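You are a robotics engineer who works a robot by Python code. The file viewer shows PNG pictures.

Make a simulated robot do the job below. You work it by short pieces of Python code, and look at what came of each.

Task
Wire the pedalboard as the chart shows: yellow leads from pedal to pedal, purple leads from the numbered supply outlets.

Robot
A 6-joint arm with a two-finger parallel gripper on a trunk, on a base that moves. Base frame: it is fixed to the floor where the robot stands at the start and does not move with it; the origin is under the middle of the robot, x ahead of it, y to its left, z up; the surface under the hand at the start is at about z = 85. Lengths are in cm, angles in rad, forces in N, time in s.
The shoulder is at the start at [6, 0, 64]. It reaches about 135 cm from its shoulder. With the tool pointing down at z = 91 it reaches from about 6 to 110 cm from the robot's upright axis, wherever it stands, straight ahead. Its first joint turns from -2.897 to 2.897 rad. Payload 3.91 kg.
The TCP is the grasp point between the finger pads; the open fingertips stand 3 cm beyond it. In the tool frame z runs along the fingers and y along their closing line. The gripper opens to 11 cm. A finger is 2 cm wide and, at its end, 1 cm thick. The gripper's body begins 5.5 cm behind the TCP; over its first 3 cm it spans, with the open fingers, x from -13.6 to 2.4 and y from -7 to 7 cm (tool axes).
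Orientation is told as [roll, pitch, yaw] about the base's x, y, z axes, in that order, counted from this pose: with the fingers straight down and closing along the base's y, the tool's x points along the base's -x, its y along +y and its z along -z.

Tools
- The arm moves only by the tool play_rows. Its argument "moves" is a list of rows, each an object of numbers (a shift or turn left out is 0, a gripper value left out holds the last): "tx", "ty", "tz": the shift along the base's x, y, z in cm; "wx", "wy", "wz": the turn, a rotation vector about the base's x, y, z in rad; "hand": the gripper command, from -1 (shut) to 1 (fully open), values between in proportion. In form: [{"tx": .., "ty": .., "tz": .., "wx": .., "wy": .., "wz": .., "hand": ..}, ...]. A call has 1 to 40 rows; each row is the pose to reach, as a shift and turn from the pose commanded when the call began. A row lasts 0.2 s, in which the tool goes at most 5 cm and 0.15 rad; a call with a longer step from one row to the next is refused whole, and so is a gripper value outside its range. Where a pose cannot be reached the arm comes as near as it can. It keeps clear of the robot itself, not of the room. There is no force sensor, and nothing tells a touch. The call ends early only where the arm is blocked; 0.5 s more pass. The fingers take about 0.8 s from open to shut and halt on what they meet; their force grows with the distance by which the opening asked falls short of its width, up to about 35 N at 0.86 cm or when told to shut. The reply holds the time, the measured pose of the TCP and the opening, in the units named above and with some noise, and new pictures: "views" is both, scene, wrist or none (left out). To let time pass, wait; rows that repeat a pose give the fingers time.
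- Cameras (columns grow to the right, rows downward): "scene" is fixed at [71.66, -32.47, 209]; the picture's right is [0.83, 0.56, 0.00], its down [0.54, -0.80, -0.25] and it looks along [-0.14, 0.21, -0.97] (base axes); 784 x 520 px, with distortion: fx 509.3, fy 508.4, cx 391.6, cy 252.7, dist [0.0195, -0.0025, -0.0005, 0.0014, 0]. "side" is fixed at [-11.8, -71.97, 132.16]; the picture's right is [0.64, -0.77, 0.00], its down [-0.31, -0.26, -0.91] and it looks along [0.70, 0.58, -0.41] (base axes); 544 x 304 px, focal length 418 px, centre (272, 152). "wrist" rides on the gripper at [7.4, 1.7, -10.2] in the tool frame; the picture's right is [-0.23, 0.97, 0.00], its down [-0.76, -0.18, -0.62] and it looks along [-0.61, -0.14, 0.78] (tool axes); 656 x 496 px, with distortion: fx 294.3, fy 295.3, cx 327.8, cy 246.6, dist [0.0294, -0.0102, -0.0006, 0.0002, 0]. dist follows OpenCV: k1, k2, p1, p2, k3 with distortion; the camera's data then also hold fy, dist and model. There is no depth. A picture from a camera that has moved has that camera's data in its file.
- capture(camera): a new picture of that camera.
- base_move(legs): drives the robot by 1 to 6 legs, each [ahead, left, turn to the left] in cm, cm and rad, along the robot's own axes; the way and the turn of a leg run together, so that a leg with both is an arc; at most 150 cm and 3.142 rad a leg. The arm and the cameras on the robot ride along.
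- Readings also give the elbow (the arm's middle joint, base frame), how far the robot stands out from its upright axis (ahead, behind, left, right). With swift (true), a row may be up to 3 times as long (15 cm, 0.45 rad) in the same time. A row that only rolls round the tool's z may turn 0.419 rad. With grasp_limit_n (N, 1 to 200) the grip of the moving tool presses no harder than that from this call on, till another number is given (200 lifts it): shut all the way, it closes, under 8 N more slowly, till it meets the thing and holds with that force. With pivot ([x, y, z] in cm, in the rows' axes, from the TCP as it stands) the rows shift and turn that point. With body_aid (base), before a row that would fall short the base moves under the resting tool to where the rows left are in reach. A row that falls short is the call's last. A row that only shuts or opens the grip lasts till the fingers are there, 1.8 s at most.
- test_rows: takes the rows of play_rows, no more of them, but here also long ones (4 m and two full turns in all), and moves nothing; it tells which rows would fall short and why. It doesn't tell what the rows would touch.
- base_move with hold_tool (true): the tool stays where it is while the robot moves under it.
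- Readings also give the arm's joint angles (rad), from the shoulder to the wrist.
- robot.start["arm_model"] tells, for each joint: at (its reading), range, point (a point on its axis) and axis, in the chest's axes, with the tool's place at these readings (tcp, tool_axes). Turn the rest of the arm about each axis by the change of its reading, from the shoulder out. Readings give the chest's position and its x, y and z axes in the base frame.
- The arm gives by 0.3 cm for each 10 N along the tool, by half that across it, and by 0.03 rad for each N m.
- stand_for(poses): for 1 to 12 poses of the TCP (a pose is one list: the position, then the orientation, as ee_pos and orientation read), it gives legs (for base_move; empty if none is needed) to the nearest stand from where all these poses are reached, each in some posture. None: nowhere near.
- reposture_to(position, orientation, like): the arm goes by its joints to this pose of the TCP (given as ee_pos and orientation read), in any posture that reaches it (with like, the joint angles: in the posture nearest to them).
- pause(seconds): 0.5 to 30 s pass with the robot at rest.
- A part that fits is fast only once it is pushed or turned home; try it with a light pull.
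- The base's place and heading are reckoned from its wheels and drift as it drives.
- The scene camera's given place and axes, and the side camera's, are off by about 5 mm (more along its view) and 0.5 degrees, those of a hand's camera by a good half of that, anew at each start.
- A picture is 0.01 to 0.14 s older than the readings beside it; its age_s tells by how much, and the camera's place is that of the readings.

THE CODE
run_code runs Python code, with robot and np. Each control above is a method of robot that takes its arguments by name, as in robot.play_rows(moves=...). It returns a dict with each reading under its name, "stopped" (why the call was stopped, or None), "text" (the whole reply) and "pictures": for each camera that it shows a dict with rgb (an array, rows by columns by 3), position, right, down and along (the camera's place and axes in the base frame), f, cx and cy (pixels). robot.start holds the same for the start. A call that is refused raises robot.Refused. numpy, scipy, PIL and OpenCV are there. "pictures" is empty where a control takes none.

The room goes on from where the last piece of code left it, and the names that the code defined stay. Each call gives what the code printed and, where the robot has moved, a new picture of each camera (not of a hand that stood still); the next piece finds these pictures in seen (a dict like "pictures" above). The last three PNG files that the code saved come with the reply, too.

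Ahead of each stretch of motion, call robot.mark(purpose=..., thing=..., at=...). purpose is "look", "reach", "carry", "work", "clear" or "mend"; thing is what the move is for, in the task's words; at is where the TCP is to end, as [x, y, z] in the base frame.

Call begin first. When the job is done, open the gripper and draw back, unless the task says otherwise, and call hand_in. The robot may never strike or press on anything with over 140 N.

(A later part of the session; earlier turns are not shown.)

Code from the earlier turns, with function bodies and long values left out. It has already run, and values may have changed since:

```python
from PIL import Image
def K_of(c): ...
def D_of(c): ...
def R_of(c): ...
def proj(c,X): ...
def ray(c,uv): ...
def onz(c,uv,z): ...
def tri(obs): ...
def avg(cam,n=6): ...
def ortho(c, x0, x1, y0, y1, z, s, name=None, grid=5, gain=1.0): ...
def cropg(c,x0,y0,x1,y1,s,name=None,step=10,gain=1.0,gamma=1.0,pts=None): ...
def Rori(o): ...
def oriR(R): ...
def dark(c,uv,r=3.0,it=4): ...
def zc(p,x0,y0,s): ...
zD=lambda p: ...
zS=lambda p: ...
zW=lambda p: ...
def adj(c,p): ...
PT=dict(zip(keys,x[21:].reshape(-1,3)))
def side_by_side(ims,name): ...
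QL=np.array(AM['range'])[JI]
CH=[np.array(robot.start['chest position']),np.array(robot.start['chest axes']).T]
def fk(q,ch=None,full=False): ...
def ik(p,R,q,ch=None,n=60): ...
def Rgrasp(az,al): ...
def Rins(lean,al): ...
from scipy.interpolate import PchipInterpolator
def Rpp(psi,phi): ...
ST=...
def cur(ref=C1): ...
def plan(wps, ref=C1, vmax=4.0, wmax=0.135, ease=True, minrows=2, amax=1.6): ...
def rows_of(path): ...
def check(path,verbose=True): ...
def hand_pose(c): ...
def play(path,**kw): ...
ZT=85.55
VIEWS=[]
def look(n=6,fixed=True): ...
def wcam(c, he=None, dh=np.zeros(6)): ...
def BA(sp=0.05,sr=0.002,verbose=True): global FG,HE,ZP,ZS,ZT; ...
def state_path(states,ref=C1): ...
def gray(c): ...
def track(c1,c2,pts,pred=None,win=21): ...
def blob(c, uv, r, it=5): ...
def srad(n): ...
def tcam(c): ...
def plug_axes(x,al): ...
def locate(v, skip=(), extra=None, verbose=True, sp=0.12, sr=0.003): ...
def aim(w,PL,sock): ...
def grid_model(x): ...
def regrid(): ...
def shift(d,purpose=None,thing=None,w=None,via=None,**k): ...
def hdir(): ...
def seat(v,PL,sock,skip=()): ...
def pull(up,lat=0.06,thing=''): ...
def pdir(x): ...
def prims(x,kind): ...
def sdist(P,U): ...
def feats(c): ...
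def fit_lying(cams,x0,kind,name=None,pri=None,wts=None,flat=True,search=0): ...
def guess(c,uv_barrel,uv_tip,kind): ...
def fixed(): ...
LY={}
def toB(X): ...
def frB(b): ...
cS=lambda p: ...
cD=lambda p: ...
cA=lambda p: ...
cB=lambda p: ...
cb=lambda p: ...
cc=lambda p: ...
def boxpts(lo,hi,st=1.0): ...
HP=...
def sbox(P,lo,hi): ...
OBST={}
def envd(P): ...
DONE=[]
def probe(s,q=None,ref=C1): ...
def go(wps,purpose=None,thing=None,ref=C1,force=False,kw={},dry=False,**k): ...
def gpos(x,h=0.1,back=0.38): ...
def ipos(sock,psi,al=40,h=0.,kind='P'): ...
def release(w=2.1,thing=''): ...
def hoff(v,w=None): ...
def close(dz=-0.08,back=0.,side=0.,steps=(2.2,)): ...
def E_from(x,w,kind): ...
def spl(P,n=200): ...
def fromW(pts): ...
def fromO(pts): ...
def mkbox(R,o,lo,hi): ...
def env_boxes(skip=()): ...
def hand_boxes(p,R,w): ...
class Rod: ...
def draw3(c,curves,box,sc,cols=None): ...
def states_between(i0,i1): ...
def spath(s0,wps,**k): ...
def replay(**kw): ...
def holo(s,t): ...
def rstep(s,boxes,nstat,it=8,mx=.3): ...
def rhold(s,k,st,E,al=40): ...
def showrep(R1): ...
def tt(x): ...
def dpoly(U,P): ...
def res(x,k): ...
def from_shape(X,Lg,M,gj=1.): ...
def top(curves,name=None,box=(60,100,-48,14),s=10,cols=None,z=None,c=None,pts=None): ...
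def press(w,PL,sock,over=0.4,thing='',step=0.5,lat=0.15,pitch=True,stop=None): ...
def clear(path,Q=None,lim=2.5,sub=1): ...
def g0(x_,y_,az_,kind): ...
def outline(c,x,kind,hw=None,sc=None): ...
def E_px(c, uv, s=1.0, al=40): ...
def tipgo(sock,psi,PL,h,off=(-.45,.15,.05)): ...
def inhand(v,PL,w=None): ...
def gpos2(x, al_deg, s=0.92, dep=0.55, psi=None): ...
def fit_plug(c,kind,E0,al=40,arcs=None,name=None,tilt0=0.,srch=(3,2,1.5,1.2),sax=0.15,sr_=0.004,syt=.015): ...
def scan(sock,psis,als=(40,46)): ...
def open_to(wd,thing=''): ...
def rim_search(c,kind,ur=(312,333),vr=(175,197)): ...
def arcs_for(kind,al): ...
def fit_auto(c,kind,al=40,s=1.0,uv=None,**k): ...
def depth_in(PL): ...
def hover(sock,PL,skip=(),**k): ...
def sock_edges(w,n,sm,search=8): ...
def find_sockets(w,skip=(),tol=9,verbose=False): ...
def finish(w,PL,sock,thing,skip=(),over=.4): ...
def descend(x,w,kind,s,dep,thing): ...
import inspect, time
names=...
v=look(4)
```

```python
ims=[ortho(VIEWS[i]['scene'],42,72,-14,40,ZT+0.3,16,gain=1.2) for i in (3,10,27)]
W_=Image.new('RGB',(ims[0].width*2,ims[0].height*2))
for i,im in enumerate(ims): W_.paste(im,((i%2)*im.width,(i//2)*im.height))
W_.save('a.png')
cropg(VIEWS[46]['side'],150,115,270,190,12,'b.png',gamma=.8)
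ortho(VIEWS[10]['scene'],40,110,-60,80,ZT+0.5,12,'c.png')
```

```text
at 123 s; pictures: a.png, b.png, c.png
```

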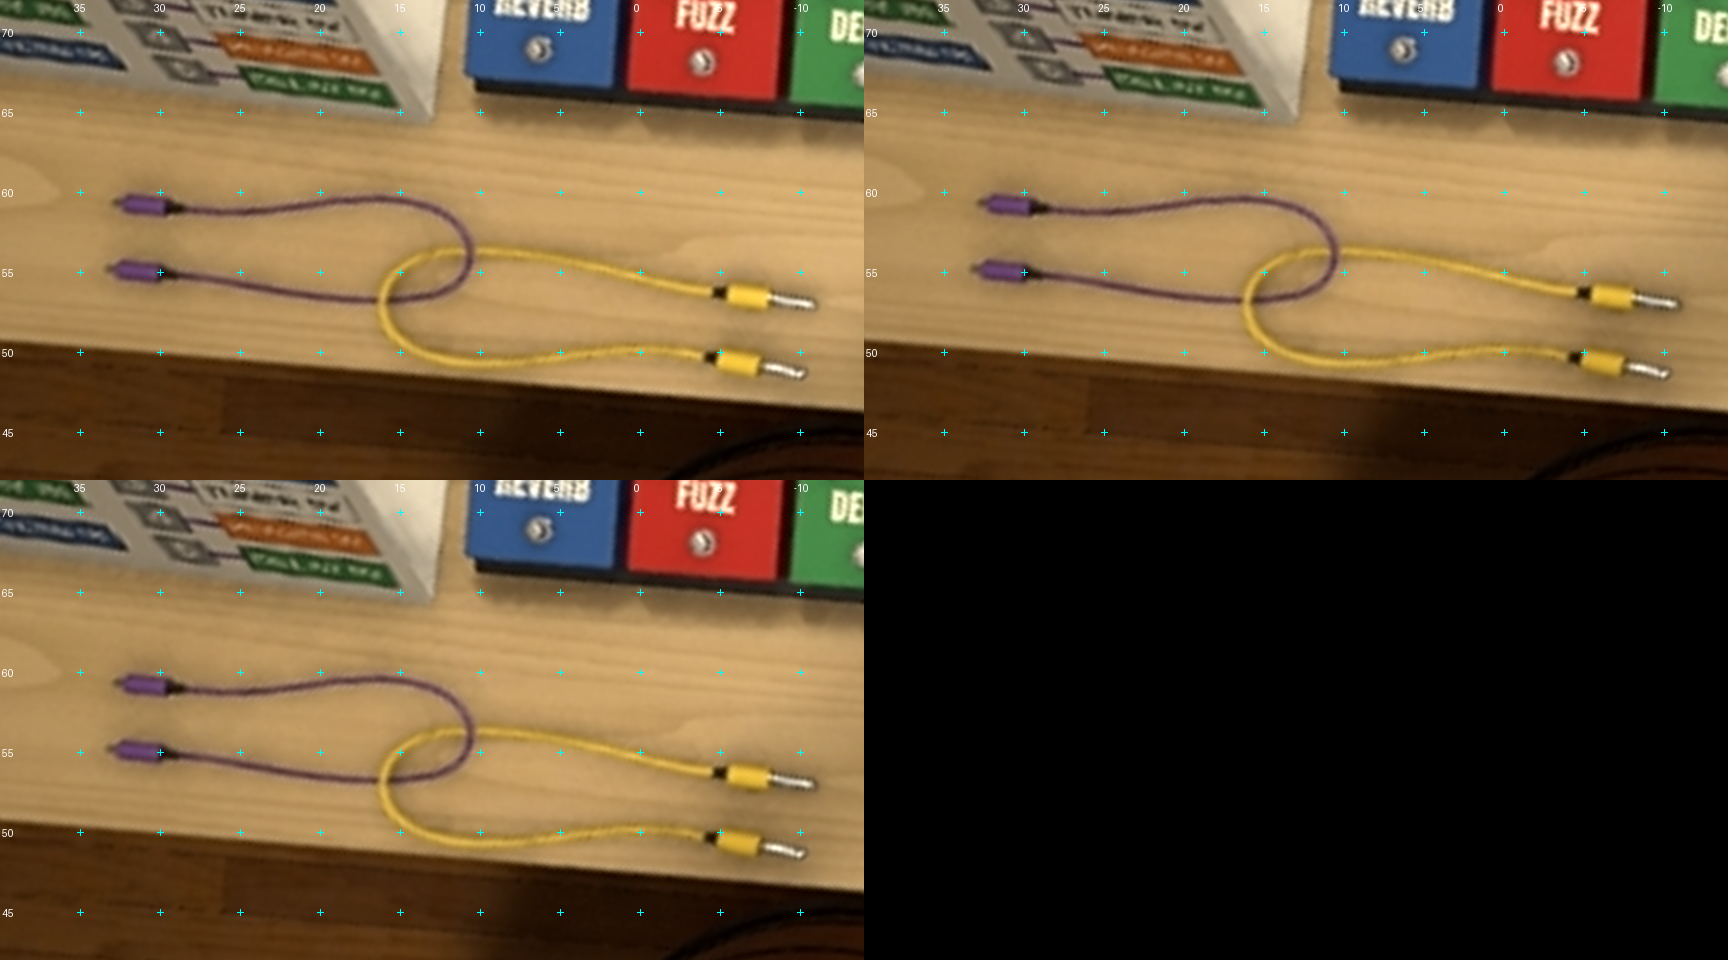

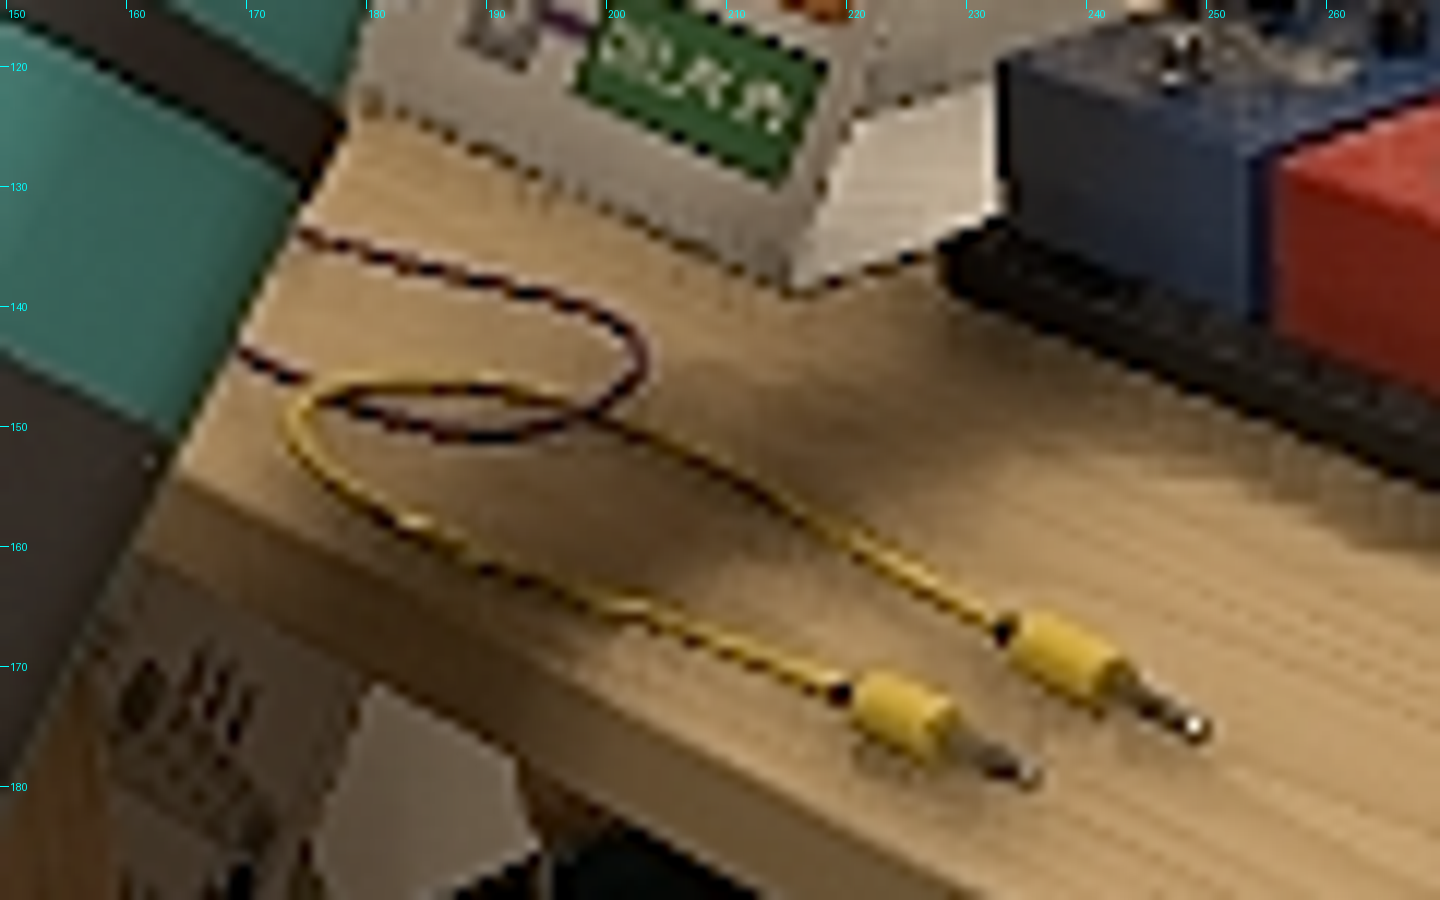

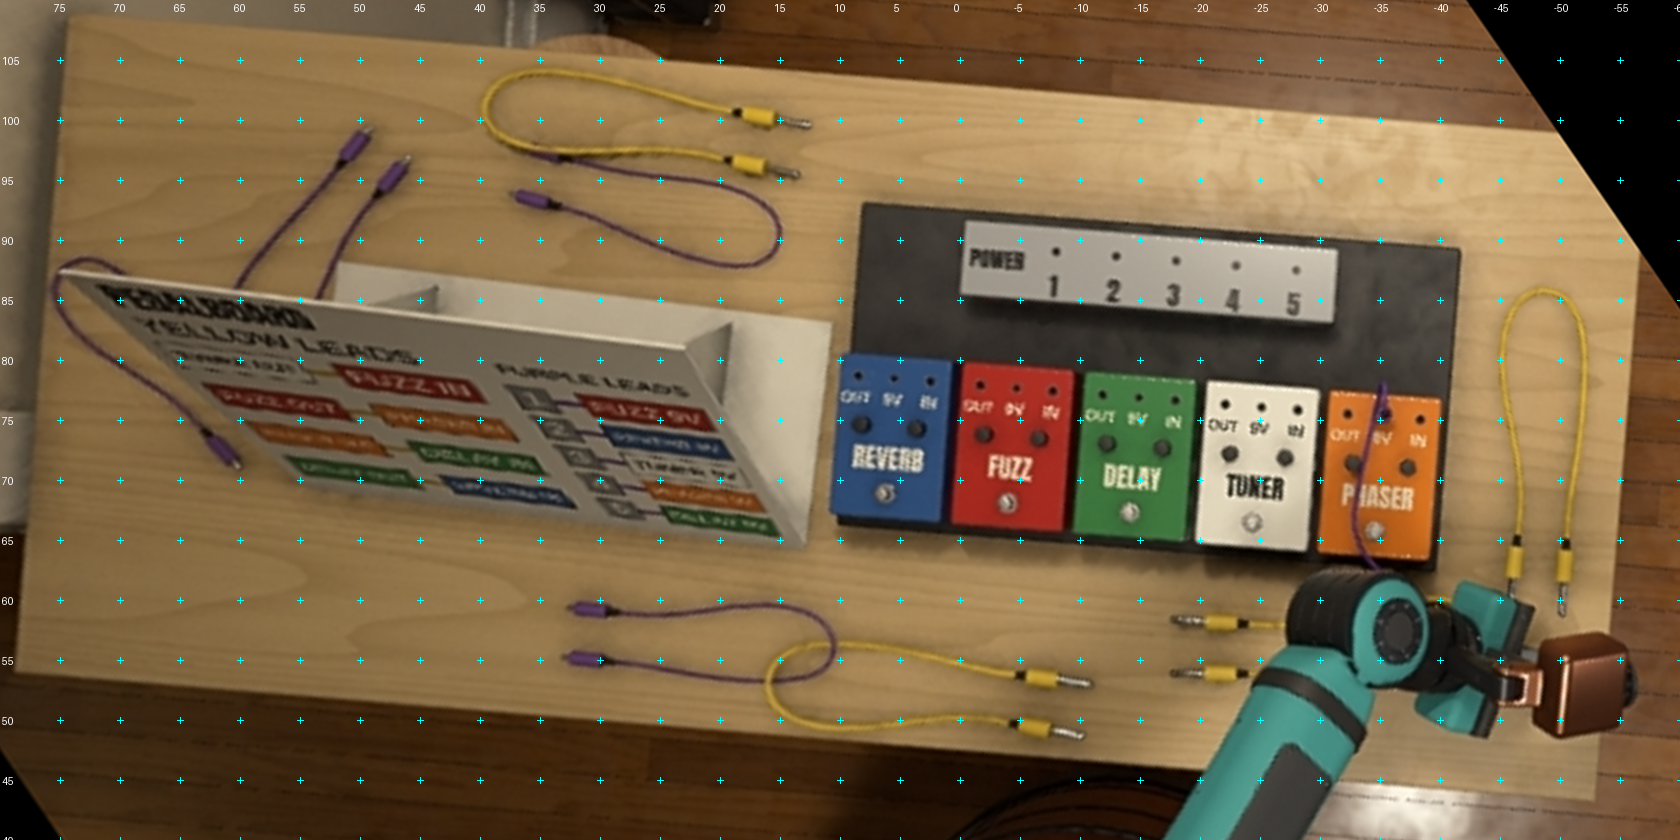

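```python
V=VIEWS[46]
cams=[V['scene'],VIEWS[10]['scene']]
LY['P2b']=fit_lying(cams[:1],g0(59.25,31,86,'P'),'P','a.png')
LY['P2a']=fit_lying(cams[:1],g0(55.15,31.3,86,'P'),'P','b.png')
scan('S5',[35,40,45,50,-85]); scan('DEL_9V',[152,155,158,161,164])
x=LY['P2b']; g=gpos2(x,40,1.0,.47); probe(np.r_[g,x[3],-50,3]); probe(np.r_[g,x[3],-46,3])
```

```text
plug [59.165 30.503 85.797 83.954  1.26 ]
plug [55.038 30.927 85.781 84.109  0.147]
S5 40 35 marg 0.00 {'finger-plugs': 0.8}
S5 40 40 marg 0.06 {'finger-plugs': 0.5}
S5 40 45 marg 0.11 {'finger-plugs': 0.2}
S5 40 50 marg 0.17 {'finger-plugs': -0.1}
S5 40 -85 marg 0.13 {}
S5 46 35 marg -0.06 {'finger-plugs': 0.8}
S5 46 40 marg 0.00 {'finger-plugs': 0.5}
S5 46 45 marg 0.07 {'finger-plugs': 0.2}
S5 46 50 marg 0.13 {'finger-plugs': -0.1}
S5 46 -85 marg 0.09 {}
DEL_9V 40 152 marg 0.44 {'copper-pedals': 0.7, 'copper-knobs': 1.2, 'finger-knobs': 0.9}
DEL_9V 40 155 marg 0.33 {'copper-pedals': 1.0, 'finger-knobs': 0.9}
DEL_9V 40 158 marg 0.23 {'copper-pedals': 1.2, 'finger-knobs': 0.8}
DEL_9V 40 161 marg 0.11 {'finger-knobs': 0.8}
DEL_9V 40 164 marg -0.00 {'finger-knobs': 0.8}
DEL_9V 46 152 marg 0.58 {'copper-pedals': -0.2, 'copper-knobs': 1.2, 'finger-knobs': 0.7}
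DEL_9V 46 155 marg 0.46 {'copper-pedals': 0.1, 'finger-knobs': 0.6}
DEL_9V 46 158 marg 0.33 {'copper-pedals': 0.1, 'finger-knobs': 0.5}
DEL_9V 46 161 marg 0.19 {'copper-pedals': 0.5, 'finger-knobs': 0.5}
DEL_9V 46 164 marg 0.04 {'copper-pedals': 0.8, 'finger-knobs': 0.5}
[ 59.1  30.2  85.3  84.  -50.    3. ] q [-0.25 -0.03  2.1   1.02  1.   -1.78] marg 0.46 err 0.0 {'body-chart': (2.4, 0), 'cam-table': (2.3, 0), 'finger-table': (0.1, 0)}
[ 59.1  30.2  85.3  84.  -46.    3. ] q [-0.27 -0.03  2.08  0.93  0.99 -1.7 ] marg 0.49 err 0.0 {'finger-table': (0.1, 0)}
at 123 s; pictures: a.png, b.png
```

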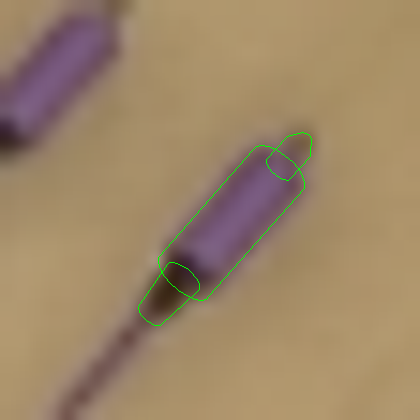

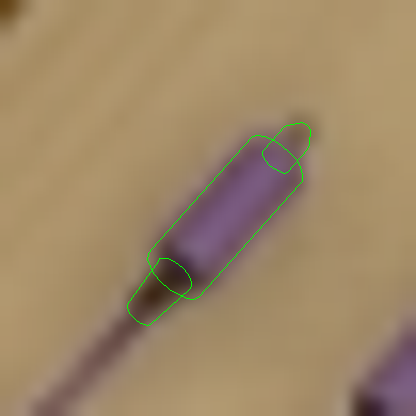

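```python
if 'S2' not in DONE: DONE.append('S2')
c=cur(); h=hdir()
hv=np.r_[g+[0.25,-0.9,3.8],84,-50,3]
wps=[np.r_[c[:3]+h*1.6+[0,0,2.6],57,47,2.0],[90,-11.0,105,59,38,2.4],[86,-10,112.5,66,10,3],[72,-7,112,76,-22,3],[60.5,10,101,83,-46,3],[59.4,25,92.5,84,-50,3],hv]
path=go(wps,dry=True,vmax=4.2,wmax=.14)
# clearance to the arch of the third lead
arch=np.array([[78.1,3.6,95.3],[78.3,3,99],[79.5,-1,102.5],[81,-5,106.5],[82.5,-8,108],[85,-11,106],[87,-13,101],[87.8,-14,96]])
def densify(P,n=60):
    P=np.array(P,float); t=np.r_[0,np.cumsum(np.linalg.norm(np.diff(P,axis=0),axis=1))]; return PchipInterpolator(t,P)(np.linspace(0,t[-1],n))
def hand_dist(path,P):
    out=[]
    for p,R,v in path:
        T_=(P-p)@R; w=max(v[5],1.1)/2
        d=[sbox(T_,(-4.8,-7.3,-11),(2.4,7.3,-5.5)).min(),sbox(T_,(-13.6,-3.5,-15),(-3,4.5,-5.5)).min(),sbox(T_,(3,.3,-15),(10.2,3.4,-9.5)).min(),sbox(T_,(-1,-w-1.5,-5.5),(1,w+1.5,3)).min()]
        out.append(d)
    return np.array(out)
print(hand_dist(path,densify(arch)).min(1).round(1))
```

```text
rows 24 ikerr 0.00 margin [ 2.62   1.354  0.513  1.879 -0.043  1.286] qend [-0.228 -0.056  2.053  0.984  1.054 -1.716]
{'finger-supply': (2.2, 0), 'finger-plugs': (-0.0, 0)}
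[ 0.9  1.8  2.5  3.   3.3  4.   4.5  4.4  4.5  4.6  6.   8.6 10.5 12.1 12.5 12.8 13.2 12.8 13.1 14.  14.8 16.3 17.7 18.5]
at 123 s; pictures: none, as the robot has not moved
```

```python
wps=[np.r_[c[:3]+h*1.5+[0,0,2.5],57,46,2.0],[90.3,-10.5,105,60,30,2.4],[86,-10,112.5,67,4,3],[72,-7,112,76,-24,3],[60.5,10,101,83,-46,3],[59.4,25,92.5,84,-50,3],hv]
path=go(wps,dry=True,vmax=4.2,wmax=.14); Q,m,bad=check(path,False)
print(hand_dist(path,densify(arch)).min(1).round(1))
if m.min()>0.02:
    release(2.0,thing='purple lead in outlet 2')
    go(wps,'reach','purple lead for DELAY 9V',vmax=4.2,wmax=.14)
    v=look(8); w=wcam(v['wrist']); print(hoff(v,w))
    x=fit_lying([w],LY['P2b'],'P','a.png')
```

```text
rows 23 ikerr 0.00 margin [2.613 1.354 0.513 1.879 0.01  1.286] qend [-0.228 -0.056  2.053  0.984  1.054 -1.716]
{'finger-supply': (2.3, 0), 'finger-plugs': (0.0, 0)}
[ 0.8  1.9  3.   3.4  3.5  4.   4.6  4.5  4.6  5.3  7.7 10.1 11.8 12.5 12.8 13.2 12.9 13.  13.9 14.8 16.2 17.6 18.5]
at 123 s; pictures: none, as the robot has not moved
```

```python
print(Q[:8,4].round(2))
wps=[np.r_[c[:3]+h*1.4+[0,0,2.5],58,44,2.0],[89.8,-10.3,105,63,25,2.4],[85.5,-10,112.5,69,0,3],[72,-7,112,77,-26,3],[60.5,10,101,83,-46,3],[59.4,25,92.5,84,-50,3],hv]
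path=go(wps,dry=True,vmax=4.2,wmax=.14); Q,m,bad=check(path,False); print(Q[:8,4].round(2))
print(hand_dist(path,densify(arch)).min(1).round(1))
if m.min()>0.03:
    release(2.0,thing='purple lead in outlet 2')
    go(wps,'reach','purple lead for DELAY 9V',vmax=4.2,wmax=.14)
    v=look(8); w=wcam(v['wrist']); print(hoff(v,w))
    x=fit_lying([w],LY['P2b'],'P','a.png')
```

```text
[1.93 1.97 1.99 2.   1.99 1.97 1.92 1.84]
rows 23 ikerr 0.00 margin [2.604 1.354 0.513 1.879 0.078 1.286] qend [-0.228 -0.056  2.053  0.984  1.054 -1.716]
{'finger-supply': (2.3, 0), 'finger-plugs': (0.0, 0)}
[1.92 1.93 1.93 1.93 1.93 1.92 1.89 1.82]
[ 0.8  1.7  2.8  3.1  2.9  3.5  4.4  4.6  4.7  5.5  8.1 10.3 12.  12.5 12.8 13.2 12.9 13.1 13.9 14.8 16.2 17.6 18.5]
t 123.6 ee-cmd [-0.228  0.25  -0.12 ] dR [-0.004 -0.002 -0.   ] grip 1.95 q [-0.007  0.574  1.108 -0.705  1.899 -1.063]
rows 23 ikerr 0.00 margin [2.604 1.354 0.513 1.879 0.078 1.286] qend [-0.228 -0.056  2.053  0.984  1.054 -1.716]
{'finger-supply': (2.2, 0), 'finger-plugs': (0.1, 0)}
t 128.7 ee-cmd [-0.157  0.221 -0.144] dR [-0.001  0.005  0.002] grip 3.01 q [-0.232 -0.066  2.059  0.983  1.054 -1.71 ]
view 47 camTCP-cmd [-0.176  0.073  0.144] dR [-0.     0.001 -0.001]
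[-0.178  0.073  0.144]
plug [59.355 30.914 85.756 83.423 -1.815]
at 129 s; pictures: scene, wrist, side, a.png
```

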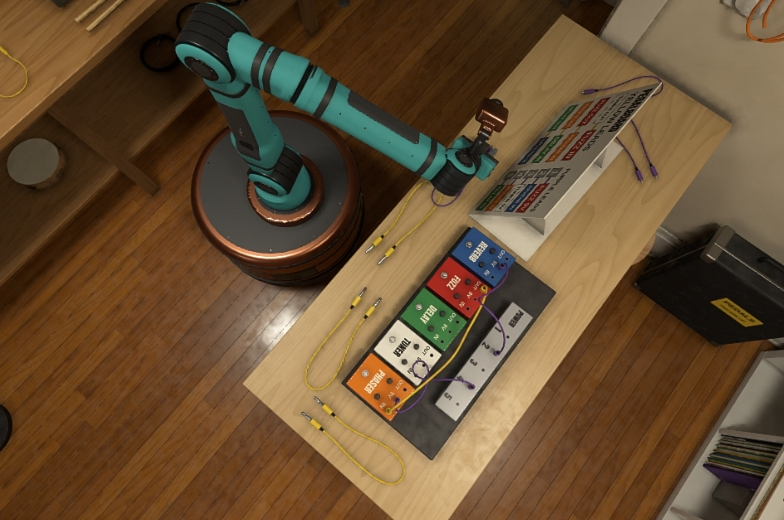

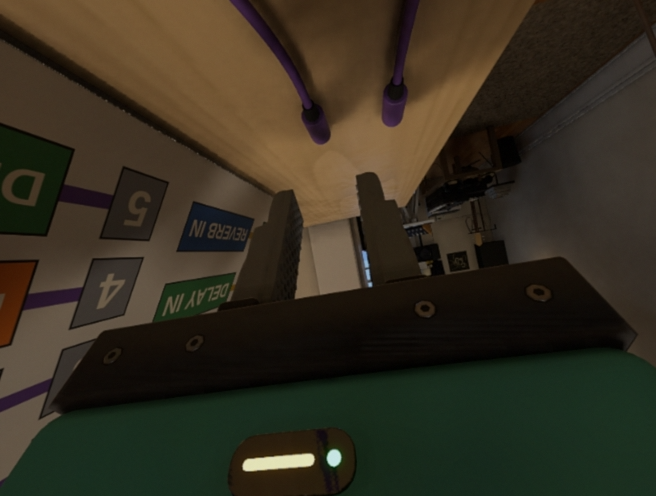

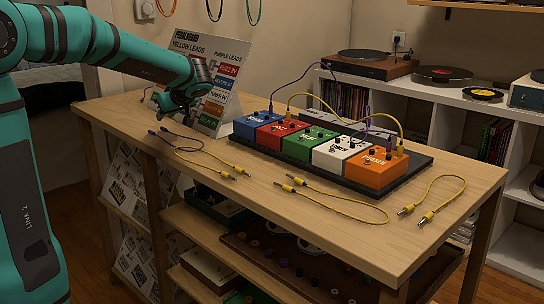

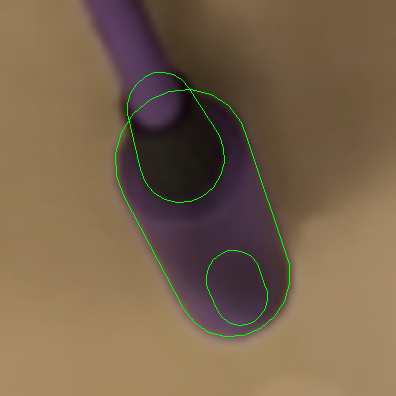

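```python
xo=fit_lying([w],LY['P2a']+[.2,.4,0,0,0],'P')
xx=x.copy(); xx[4]=0; xx[2]=ZT+.565; xx[1]-=0.1
v2,im=descend(xx,w,'P',1.0,.47,'purple lead for DELAY 9V')
side_by_side([im,cropg(v2['wrist'],240,120,420,260,4,gamma=.7,step=20)],'a.png')
```

```text
plug [55.251 31.389 85.725 84.706 -1.512]
d [ 0.113  1.128 -3.954]
rows 4 ikerr 0.01 margin [2.614 1.416 0.469 1.837 0.962 1.222] qend [-0.248 -0.023  2.097  1.026  0.998 -1.78 ]
{'finger-table': (-0.0, 3), 'body-chart': (2.0, 3), 'cam-table': (2.1, 3)}
t 130.0 ee-cmd [-0.209  0.163 -0.02 ] dR [0.    0.001 0.   ] grip 3.01 q [-0.253 -0.033  2.103  1.026  0.998 -1.775]
view 48 camTCP-cmd [-0.212  0.112  0.219] dR [ 0.001  0.001 -0.002]
at 130 s; pictures: scene, wrist, side, a.png
```

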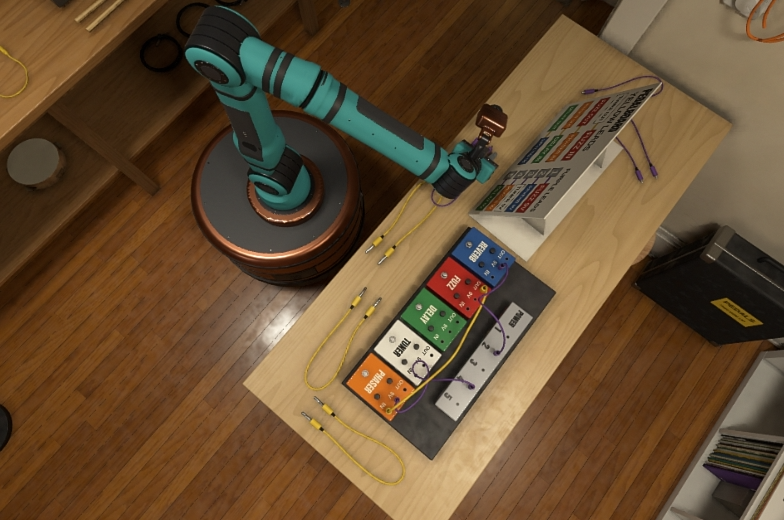

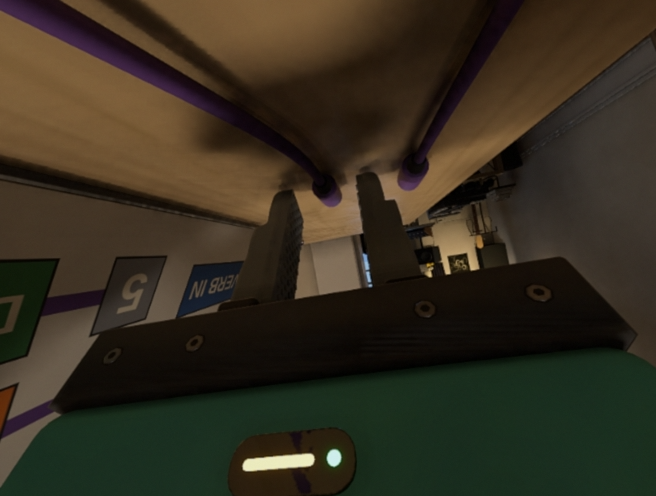

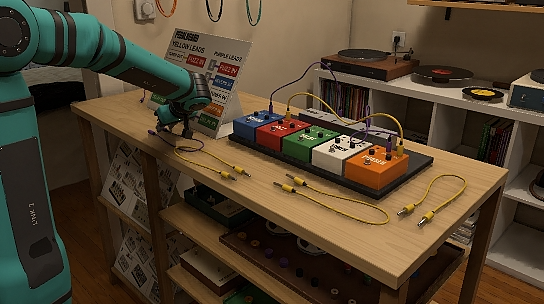

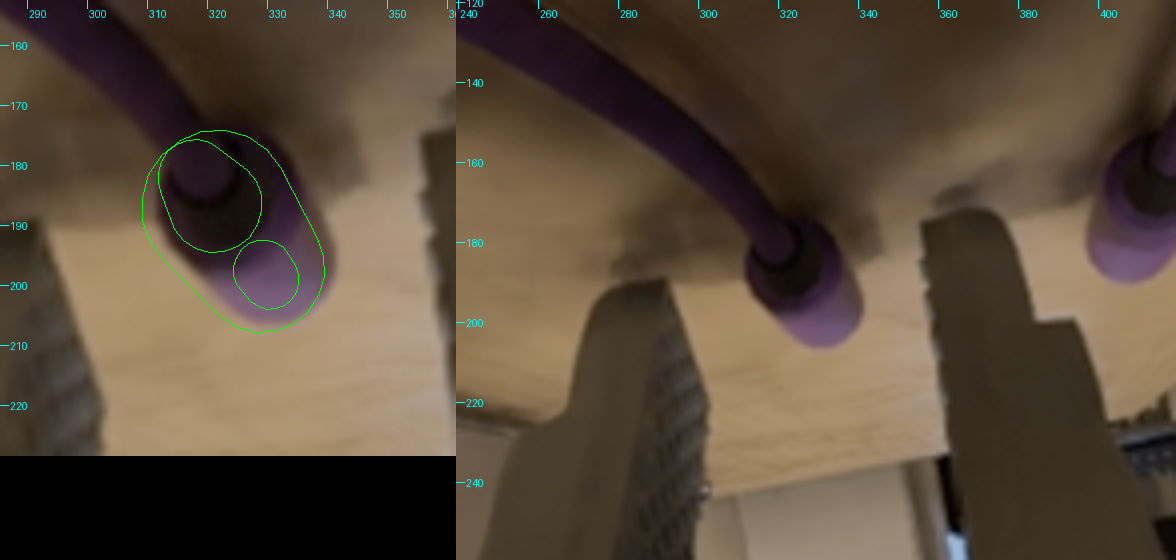

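```python
close(dz=-0.05,side=0.05,steps=(2.2,1.6))
v=look(8); PL=fit_auto(v['wrist'],'P',al=40,s=1.0,name='a.png'); print({k:PL[k] for k in ('tilt','tip','a')})
```

```text
t 131.2 ee-cmd [-0.17   0.258  0.01 ] dR [-0.001  0.005 -0.001] grip 1.07 q [-0.255 -0.031  2.103  1.025  0.997 -1.773]
view 49 camTCP-cmd [-0.296  0.213  0.061] dR [-0.001  0.003  0.001]
E [1.041 0.102 1.816] axial 0.07 tilt 2.7 ytilt 0.0 tip [-1.331  0.103  4.39 ] {'front': (1, 0.02), 'rear': (27, 0.51), 'base': (21, 0.27)}
start [324.5 193.5] corner ahead of rear face 0.93, axis above corner 0.77
{'tilt': np.float64(2.665006087453006), 'tip': array([-1.331,  0.103,  4.39 ]), 'a': array([-0.678,  0.   ,  0.735])}
at 131 s; pictures: scene, wrist, side, a.png
```

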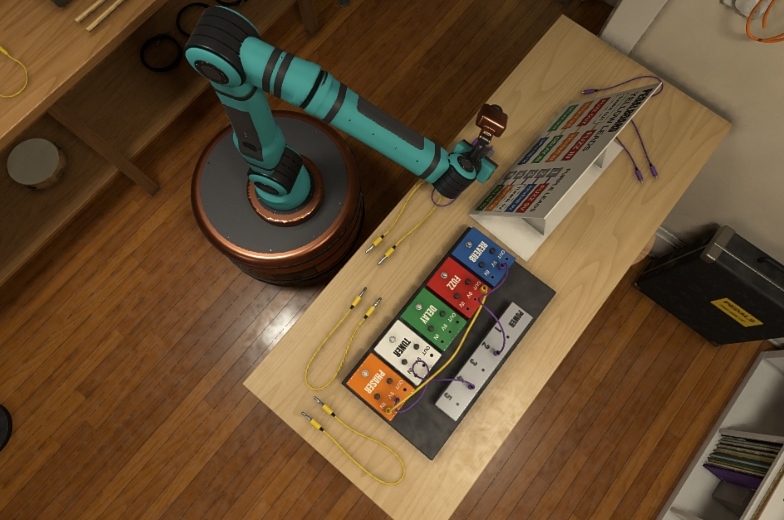

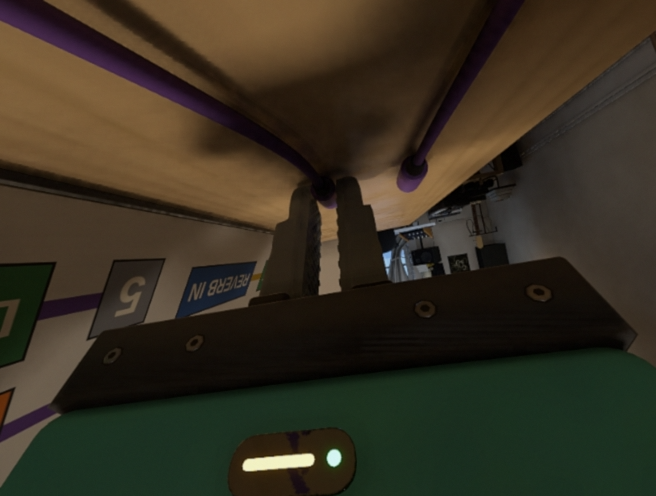

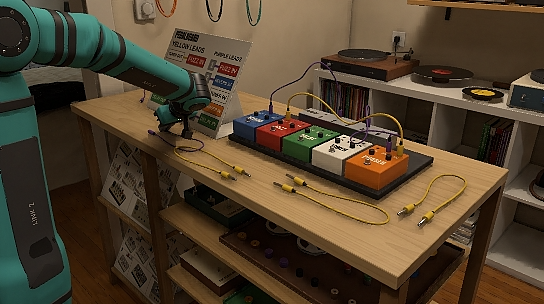

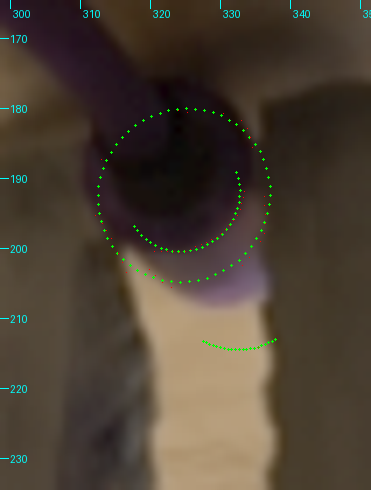

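```python
PL=fit_auto(v['wrist'],'P',al=40,s=1.0,uv=(322.5,187.5),name='a.png'); print({k:PL[k] for k in ('tilt','tip','a')})
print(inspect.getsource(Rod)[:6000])
```

```text
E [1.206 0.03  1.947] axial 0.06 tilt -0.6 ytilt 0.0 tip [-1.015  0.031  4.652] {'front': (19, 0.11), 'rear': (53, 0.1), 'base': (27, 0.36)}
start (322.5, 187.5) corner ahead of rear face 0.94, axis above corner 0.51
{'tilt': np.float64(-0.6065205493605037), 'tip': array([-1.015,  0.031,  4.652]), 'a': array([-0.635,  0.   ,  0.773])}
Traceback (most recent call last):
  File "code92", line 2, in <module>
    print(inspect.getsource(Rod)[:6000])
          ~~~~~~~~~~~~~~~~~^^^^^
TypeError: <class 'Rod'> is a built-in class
at 131 s; pictures: a.png
```

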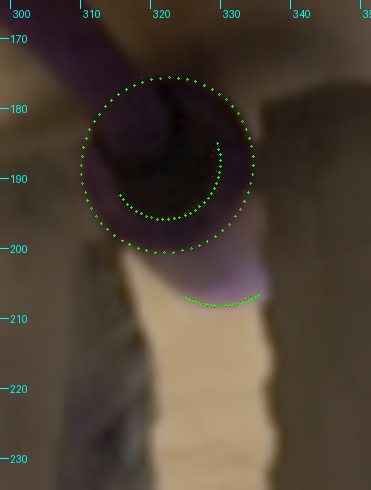

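```python
c=cur()
wps=[np.r_[c[:3]+[0,-1.0,4.0],85,-48,0],[59,21,97,95,-25,0],[60,4,102,115,10,0],[61,-12,102,133,32,0]]
path=go(wps,'carry','purple lead for DELAY 9V',vmax=3.2,wmax=.13)
v=look(4)
ortho(v['scene'],42,95,-45,40,ZT+0.5,16,'a.png',gain=1.15)
cropg(v['side'],130,60,400,220,6,'b.png',gamma=.8,step=20)
```

```text
rows 17 ikerr 0.00 margin [2.616 1.24  0.485 1.857 0.498 0.763] qend [ 0.049 -0.226  1.907 -0.432  1.081 -2.239]
{'finger-table': (1.2, 0)}
t 135.1 ee-cmd [-0.037  0.257 -0.084] dR [ 0.004  0.002 -0.003] grip 1.07 q [ 0.045 -0.232  1.909 -0.431  1.087 -2.236]
view 50 camTCP-cmd [-0.092  0.102  0.112] dR [0.005 0.002 0.001]
at 136 s; pictures: scene, wrist, side, a.png, b.png
```

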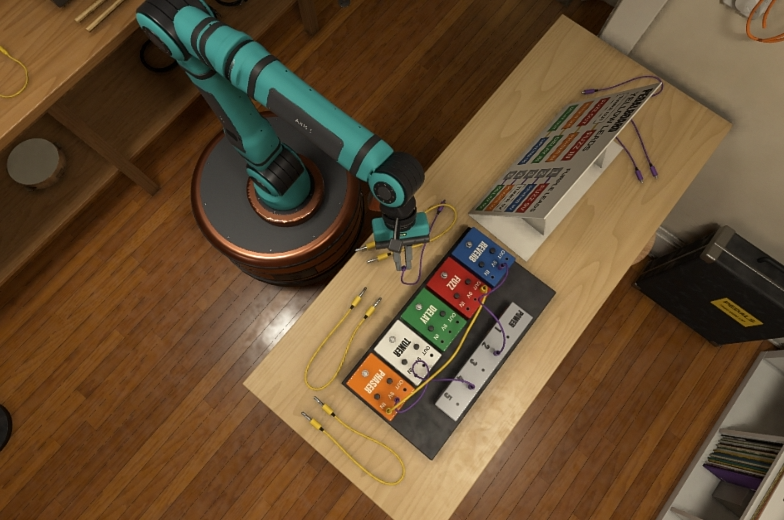

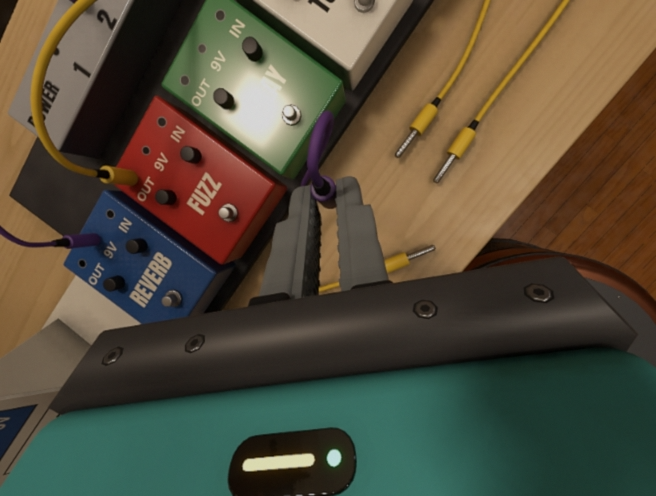

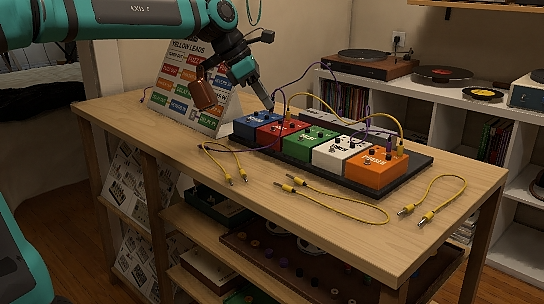

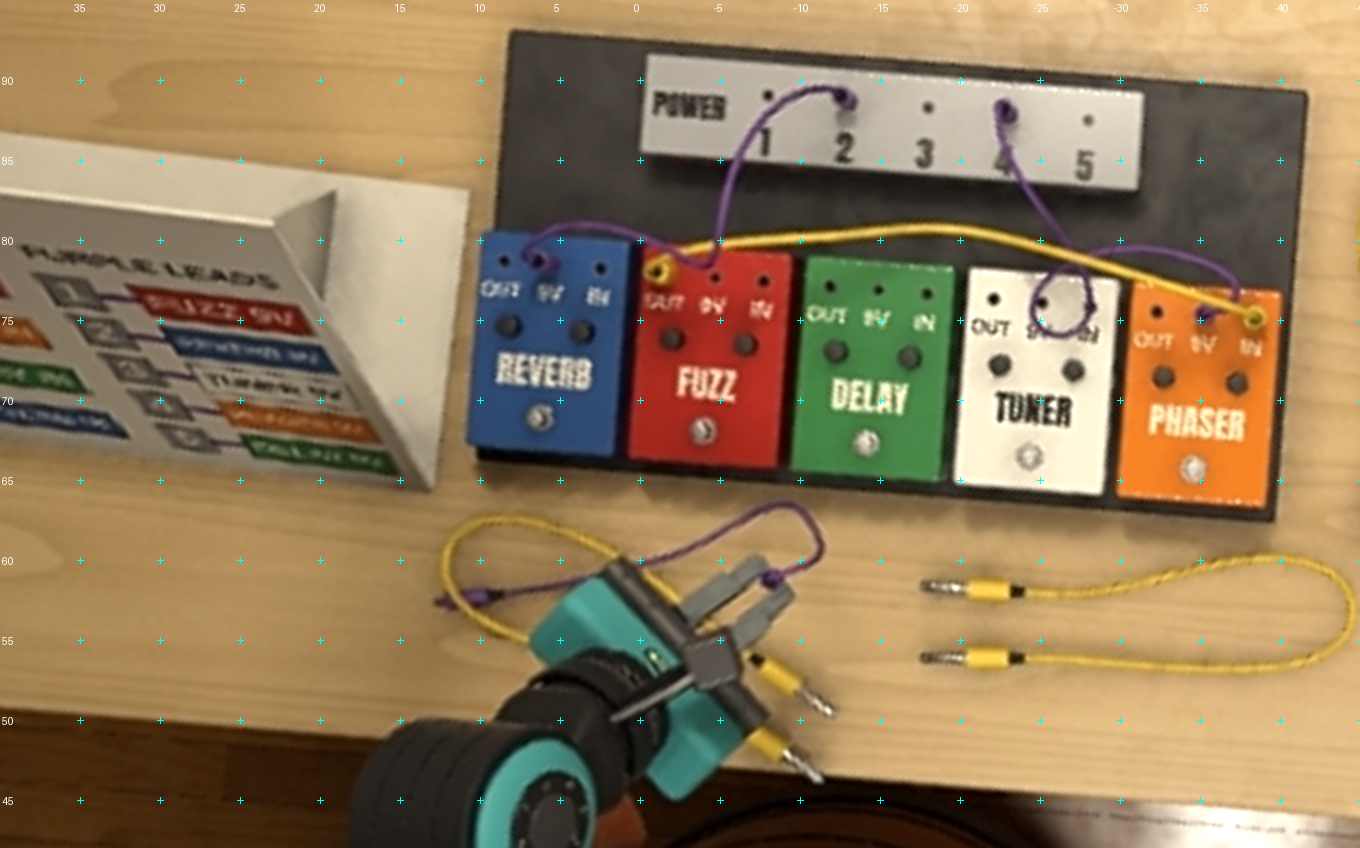

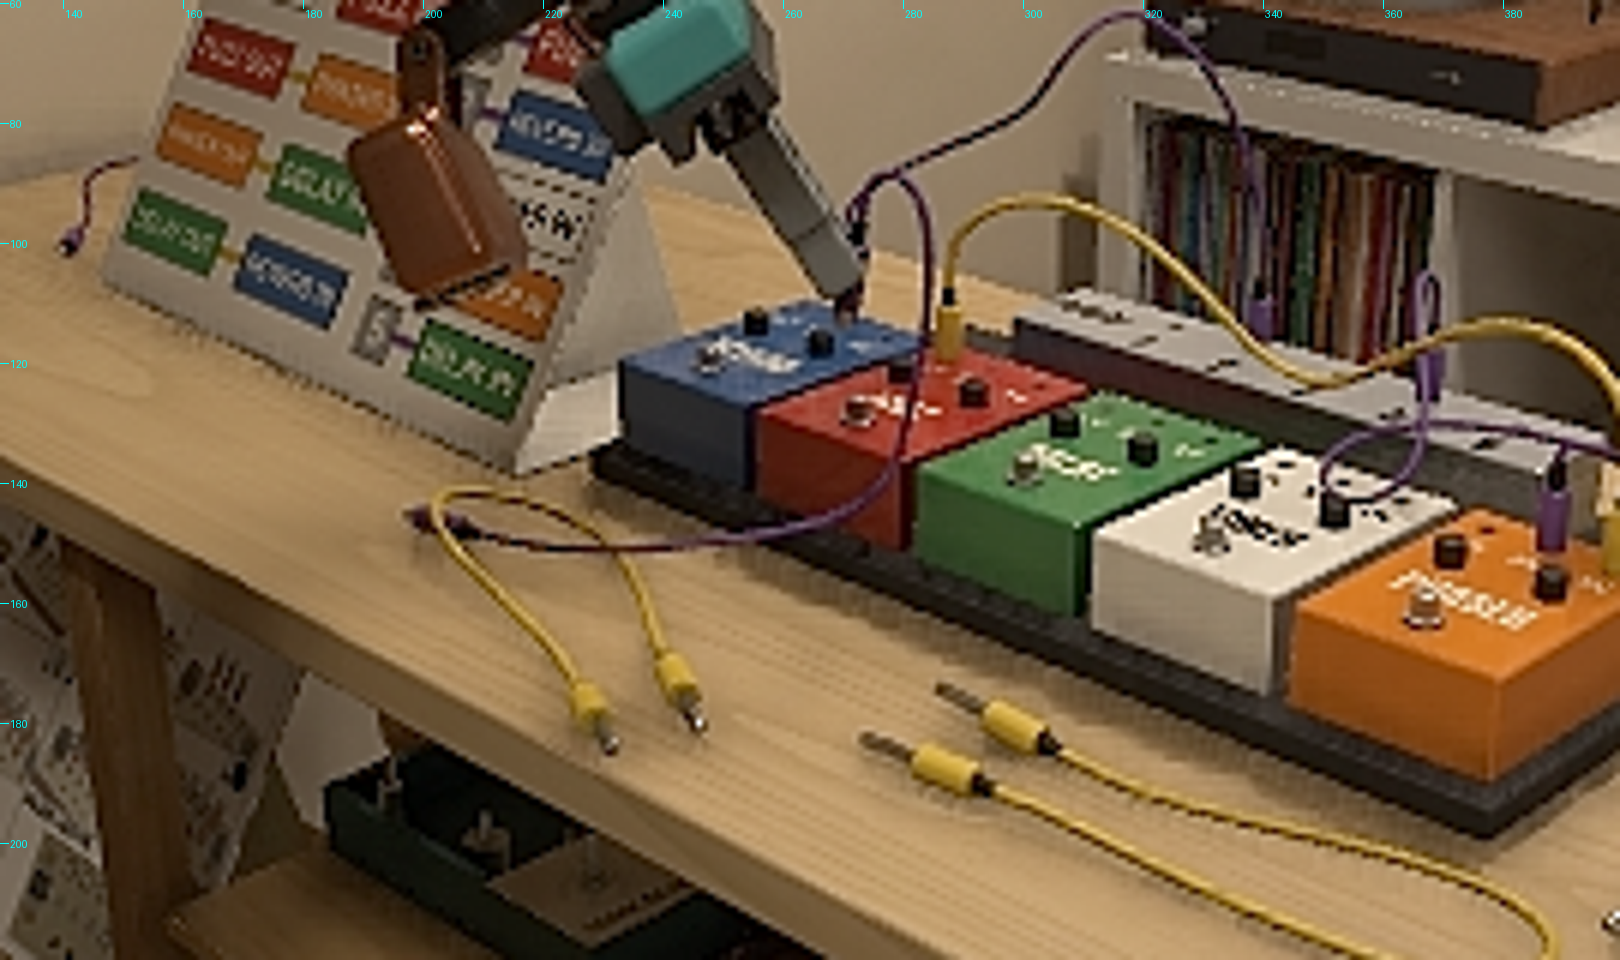

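```python
wps=[[61.3,-12.5,106,135,34,0],[61.5,-9,113,138,37,0]]
go(wps,'carry','purple lead for DELAY 9V',vmax=2.4,wmax=.13)
v=look(4)
ortho(v['scene'],42,75,-30,25,ZT+0.5,20,'a.png',gain=1.15)
cropg(v['side'],150,30,350,210,6,'b.png',gamma=.8,step=20)
```

```text
rows 7 ikerr 0.01 margin [2.805 1.224 0.671 2.4   0.826 0.679] qend [-0.023 -0.242  1.742 -0.462  1.181 -2.309]
{}
t 138.0 ee-cmd [-0.145  0.228 -0.164] dR [-0.002  0.001  0.001] grip 1.07 q [-0.028 -0.25   1.747 -0.466  1.185 -2.306]
view 51 camTCP-cmd [-0.253  0.109 -0.082] dR [0.001 0.    0.002]
at 139 s; pictures: scene, wrist, side, a.png, b.png
```

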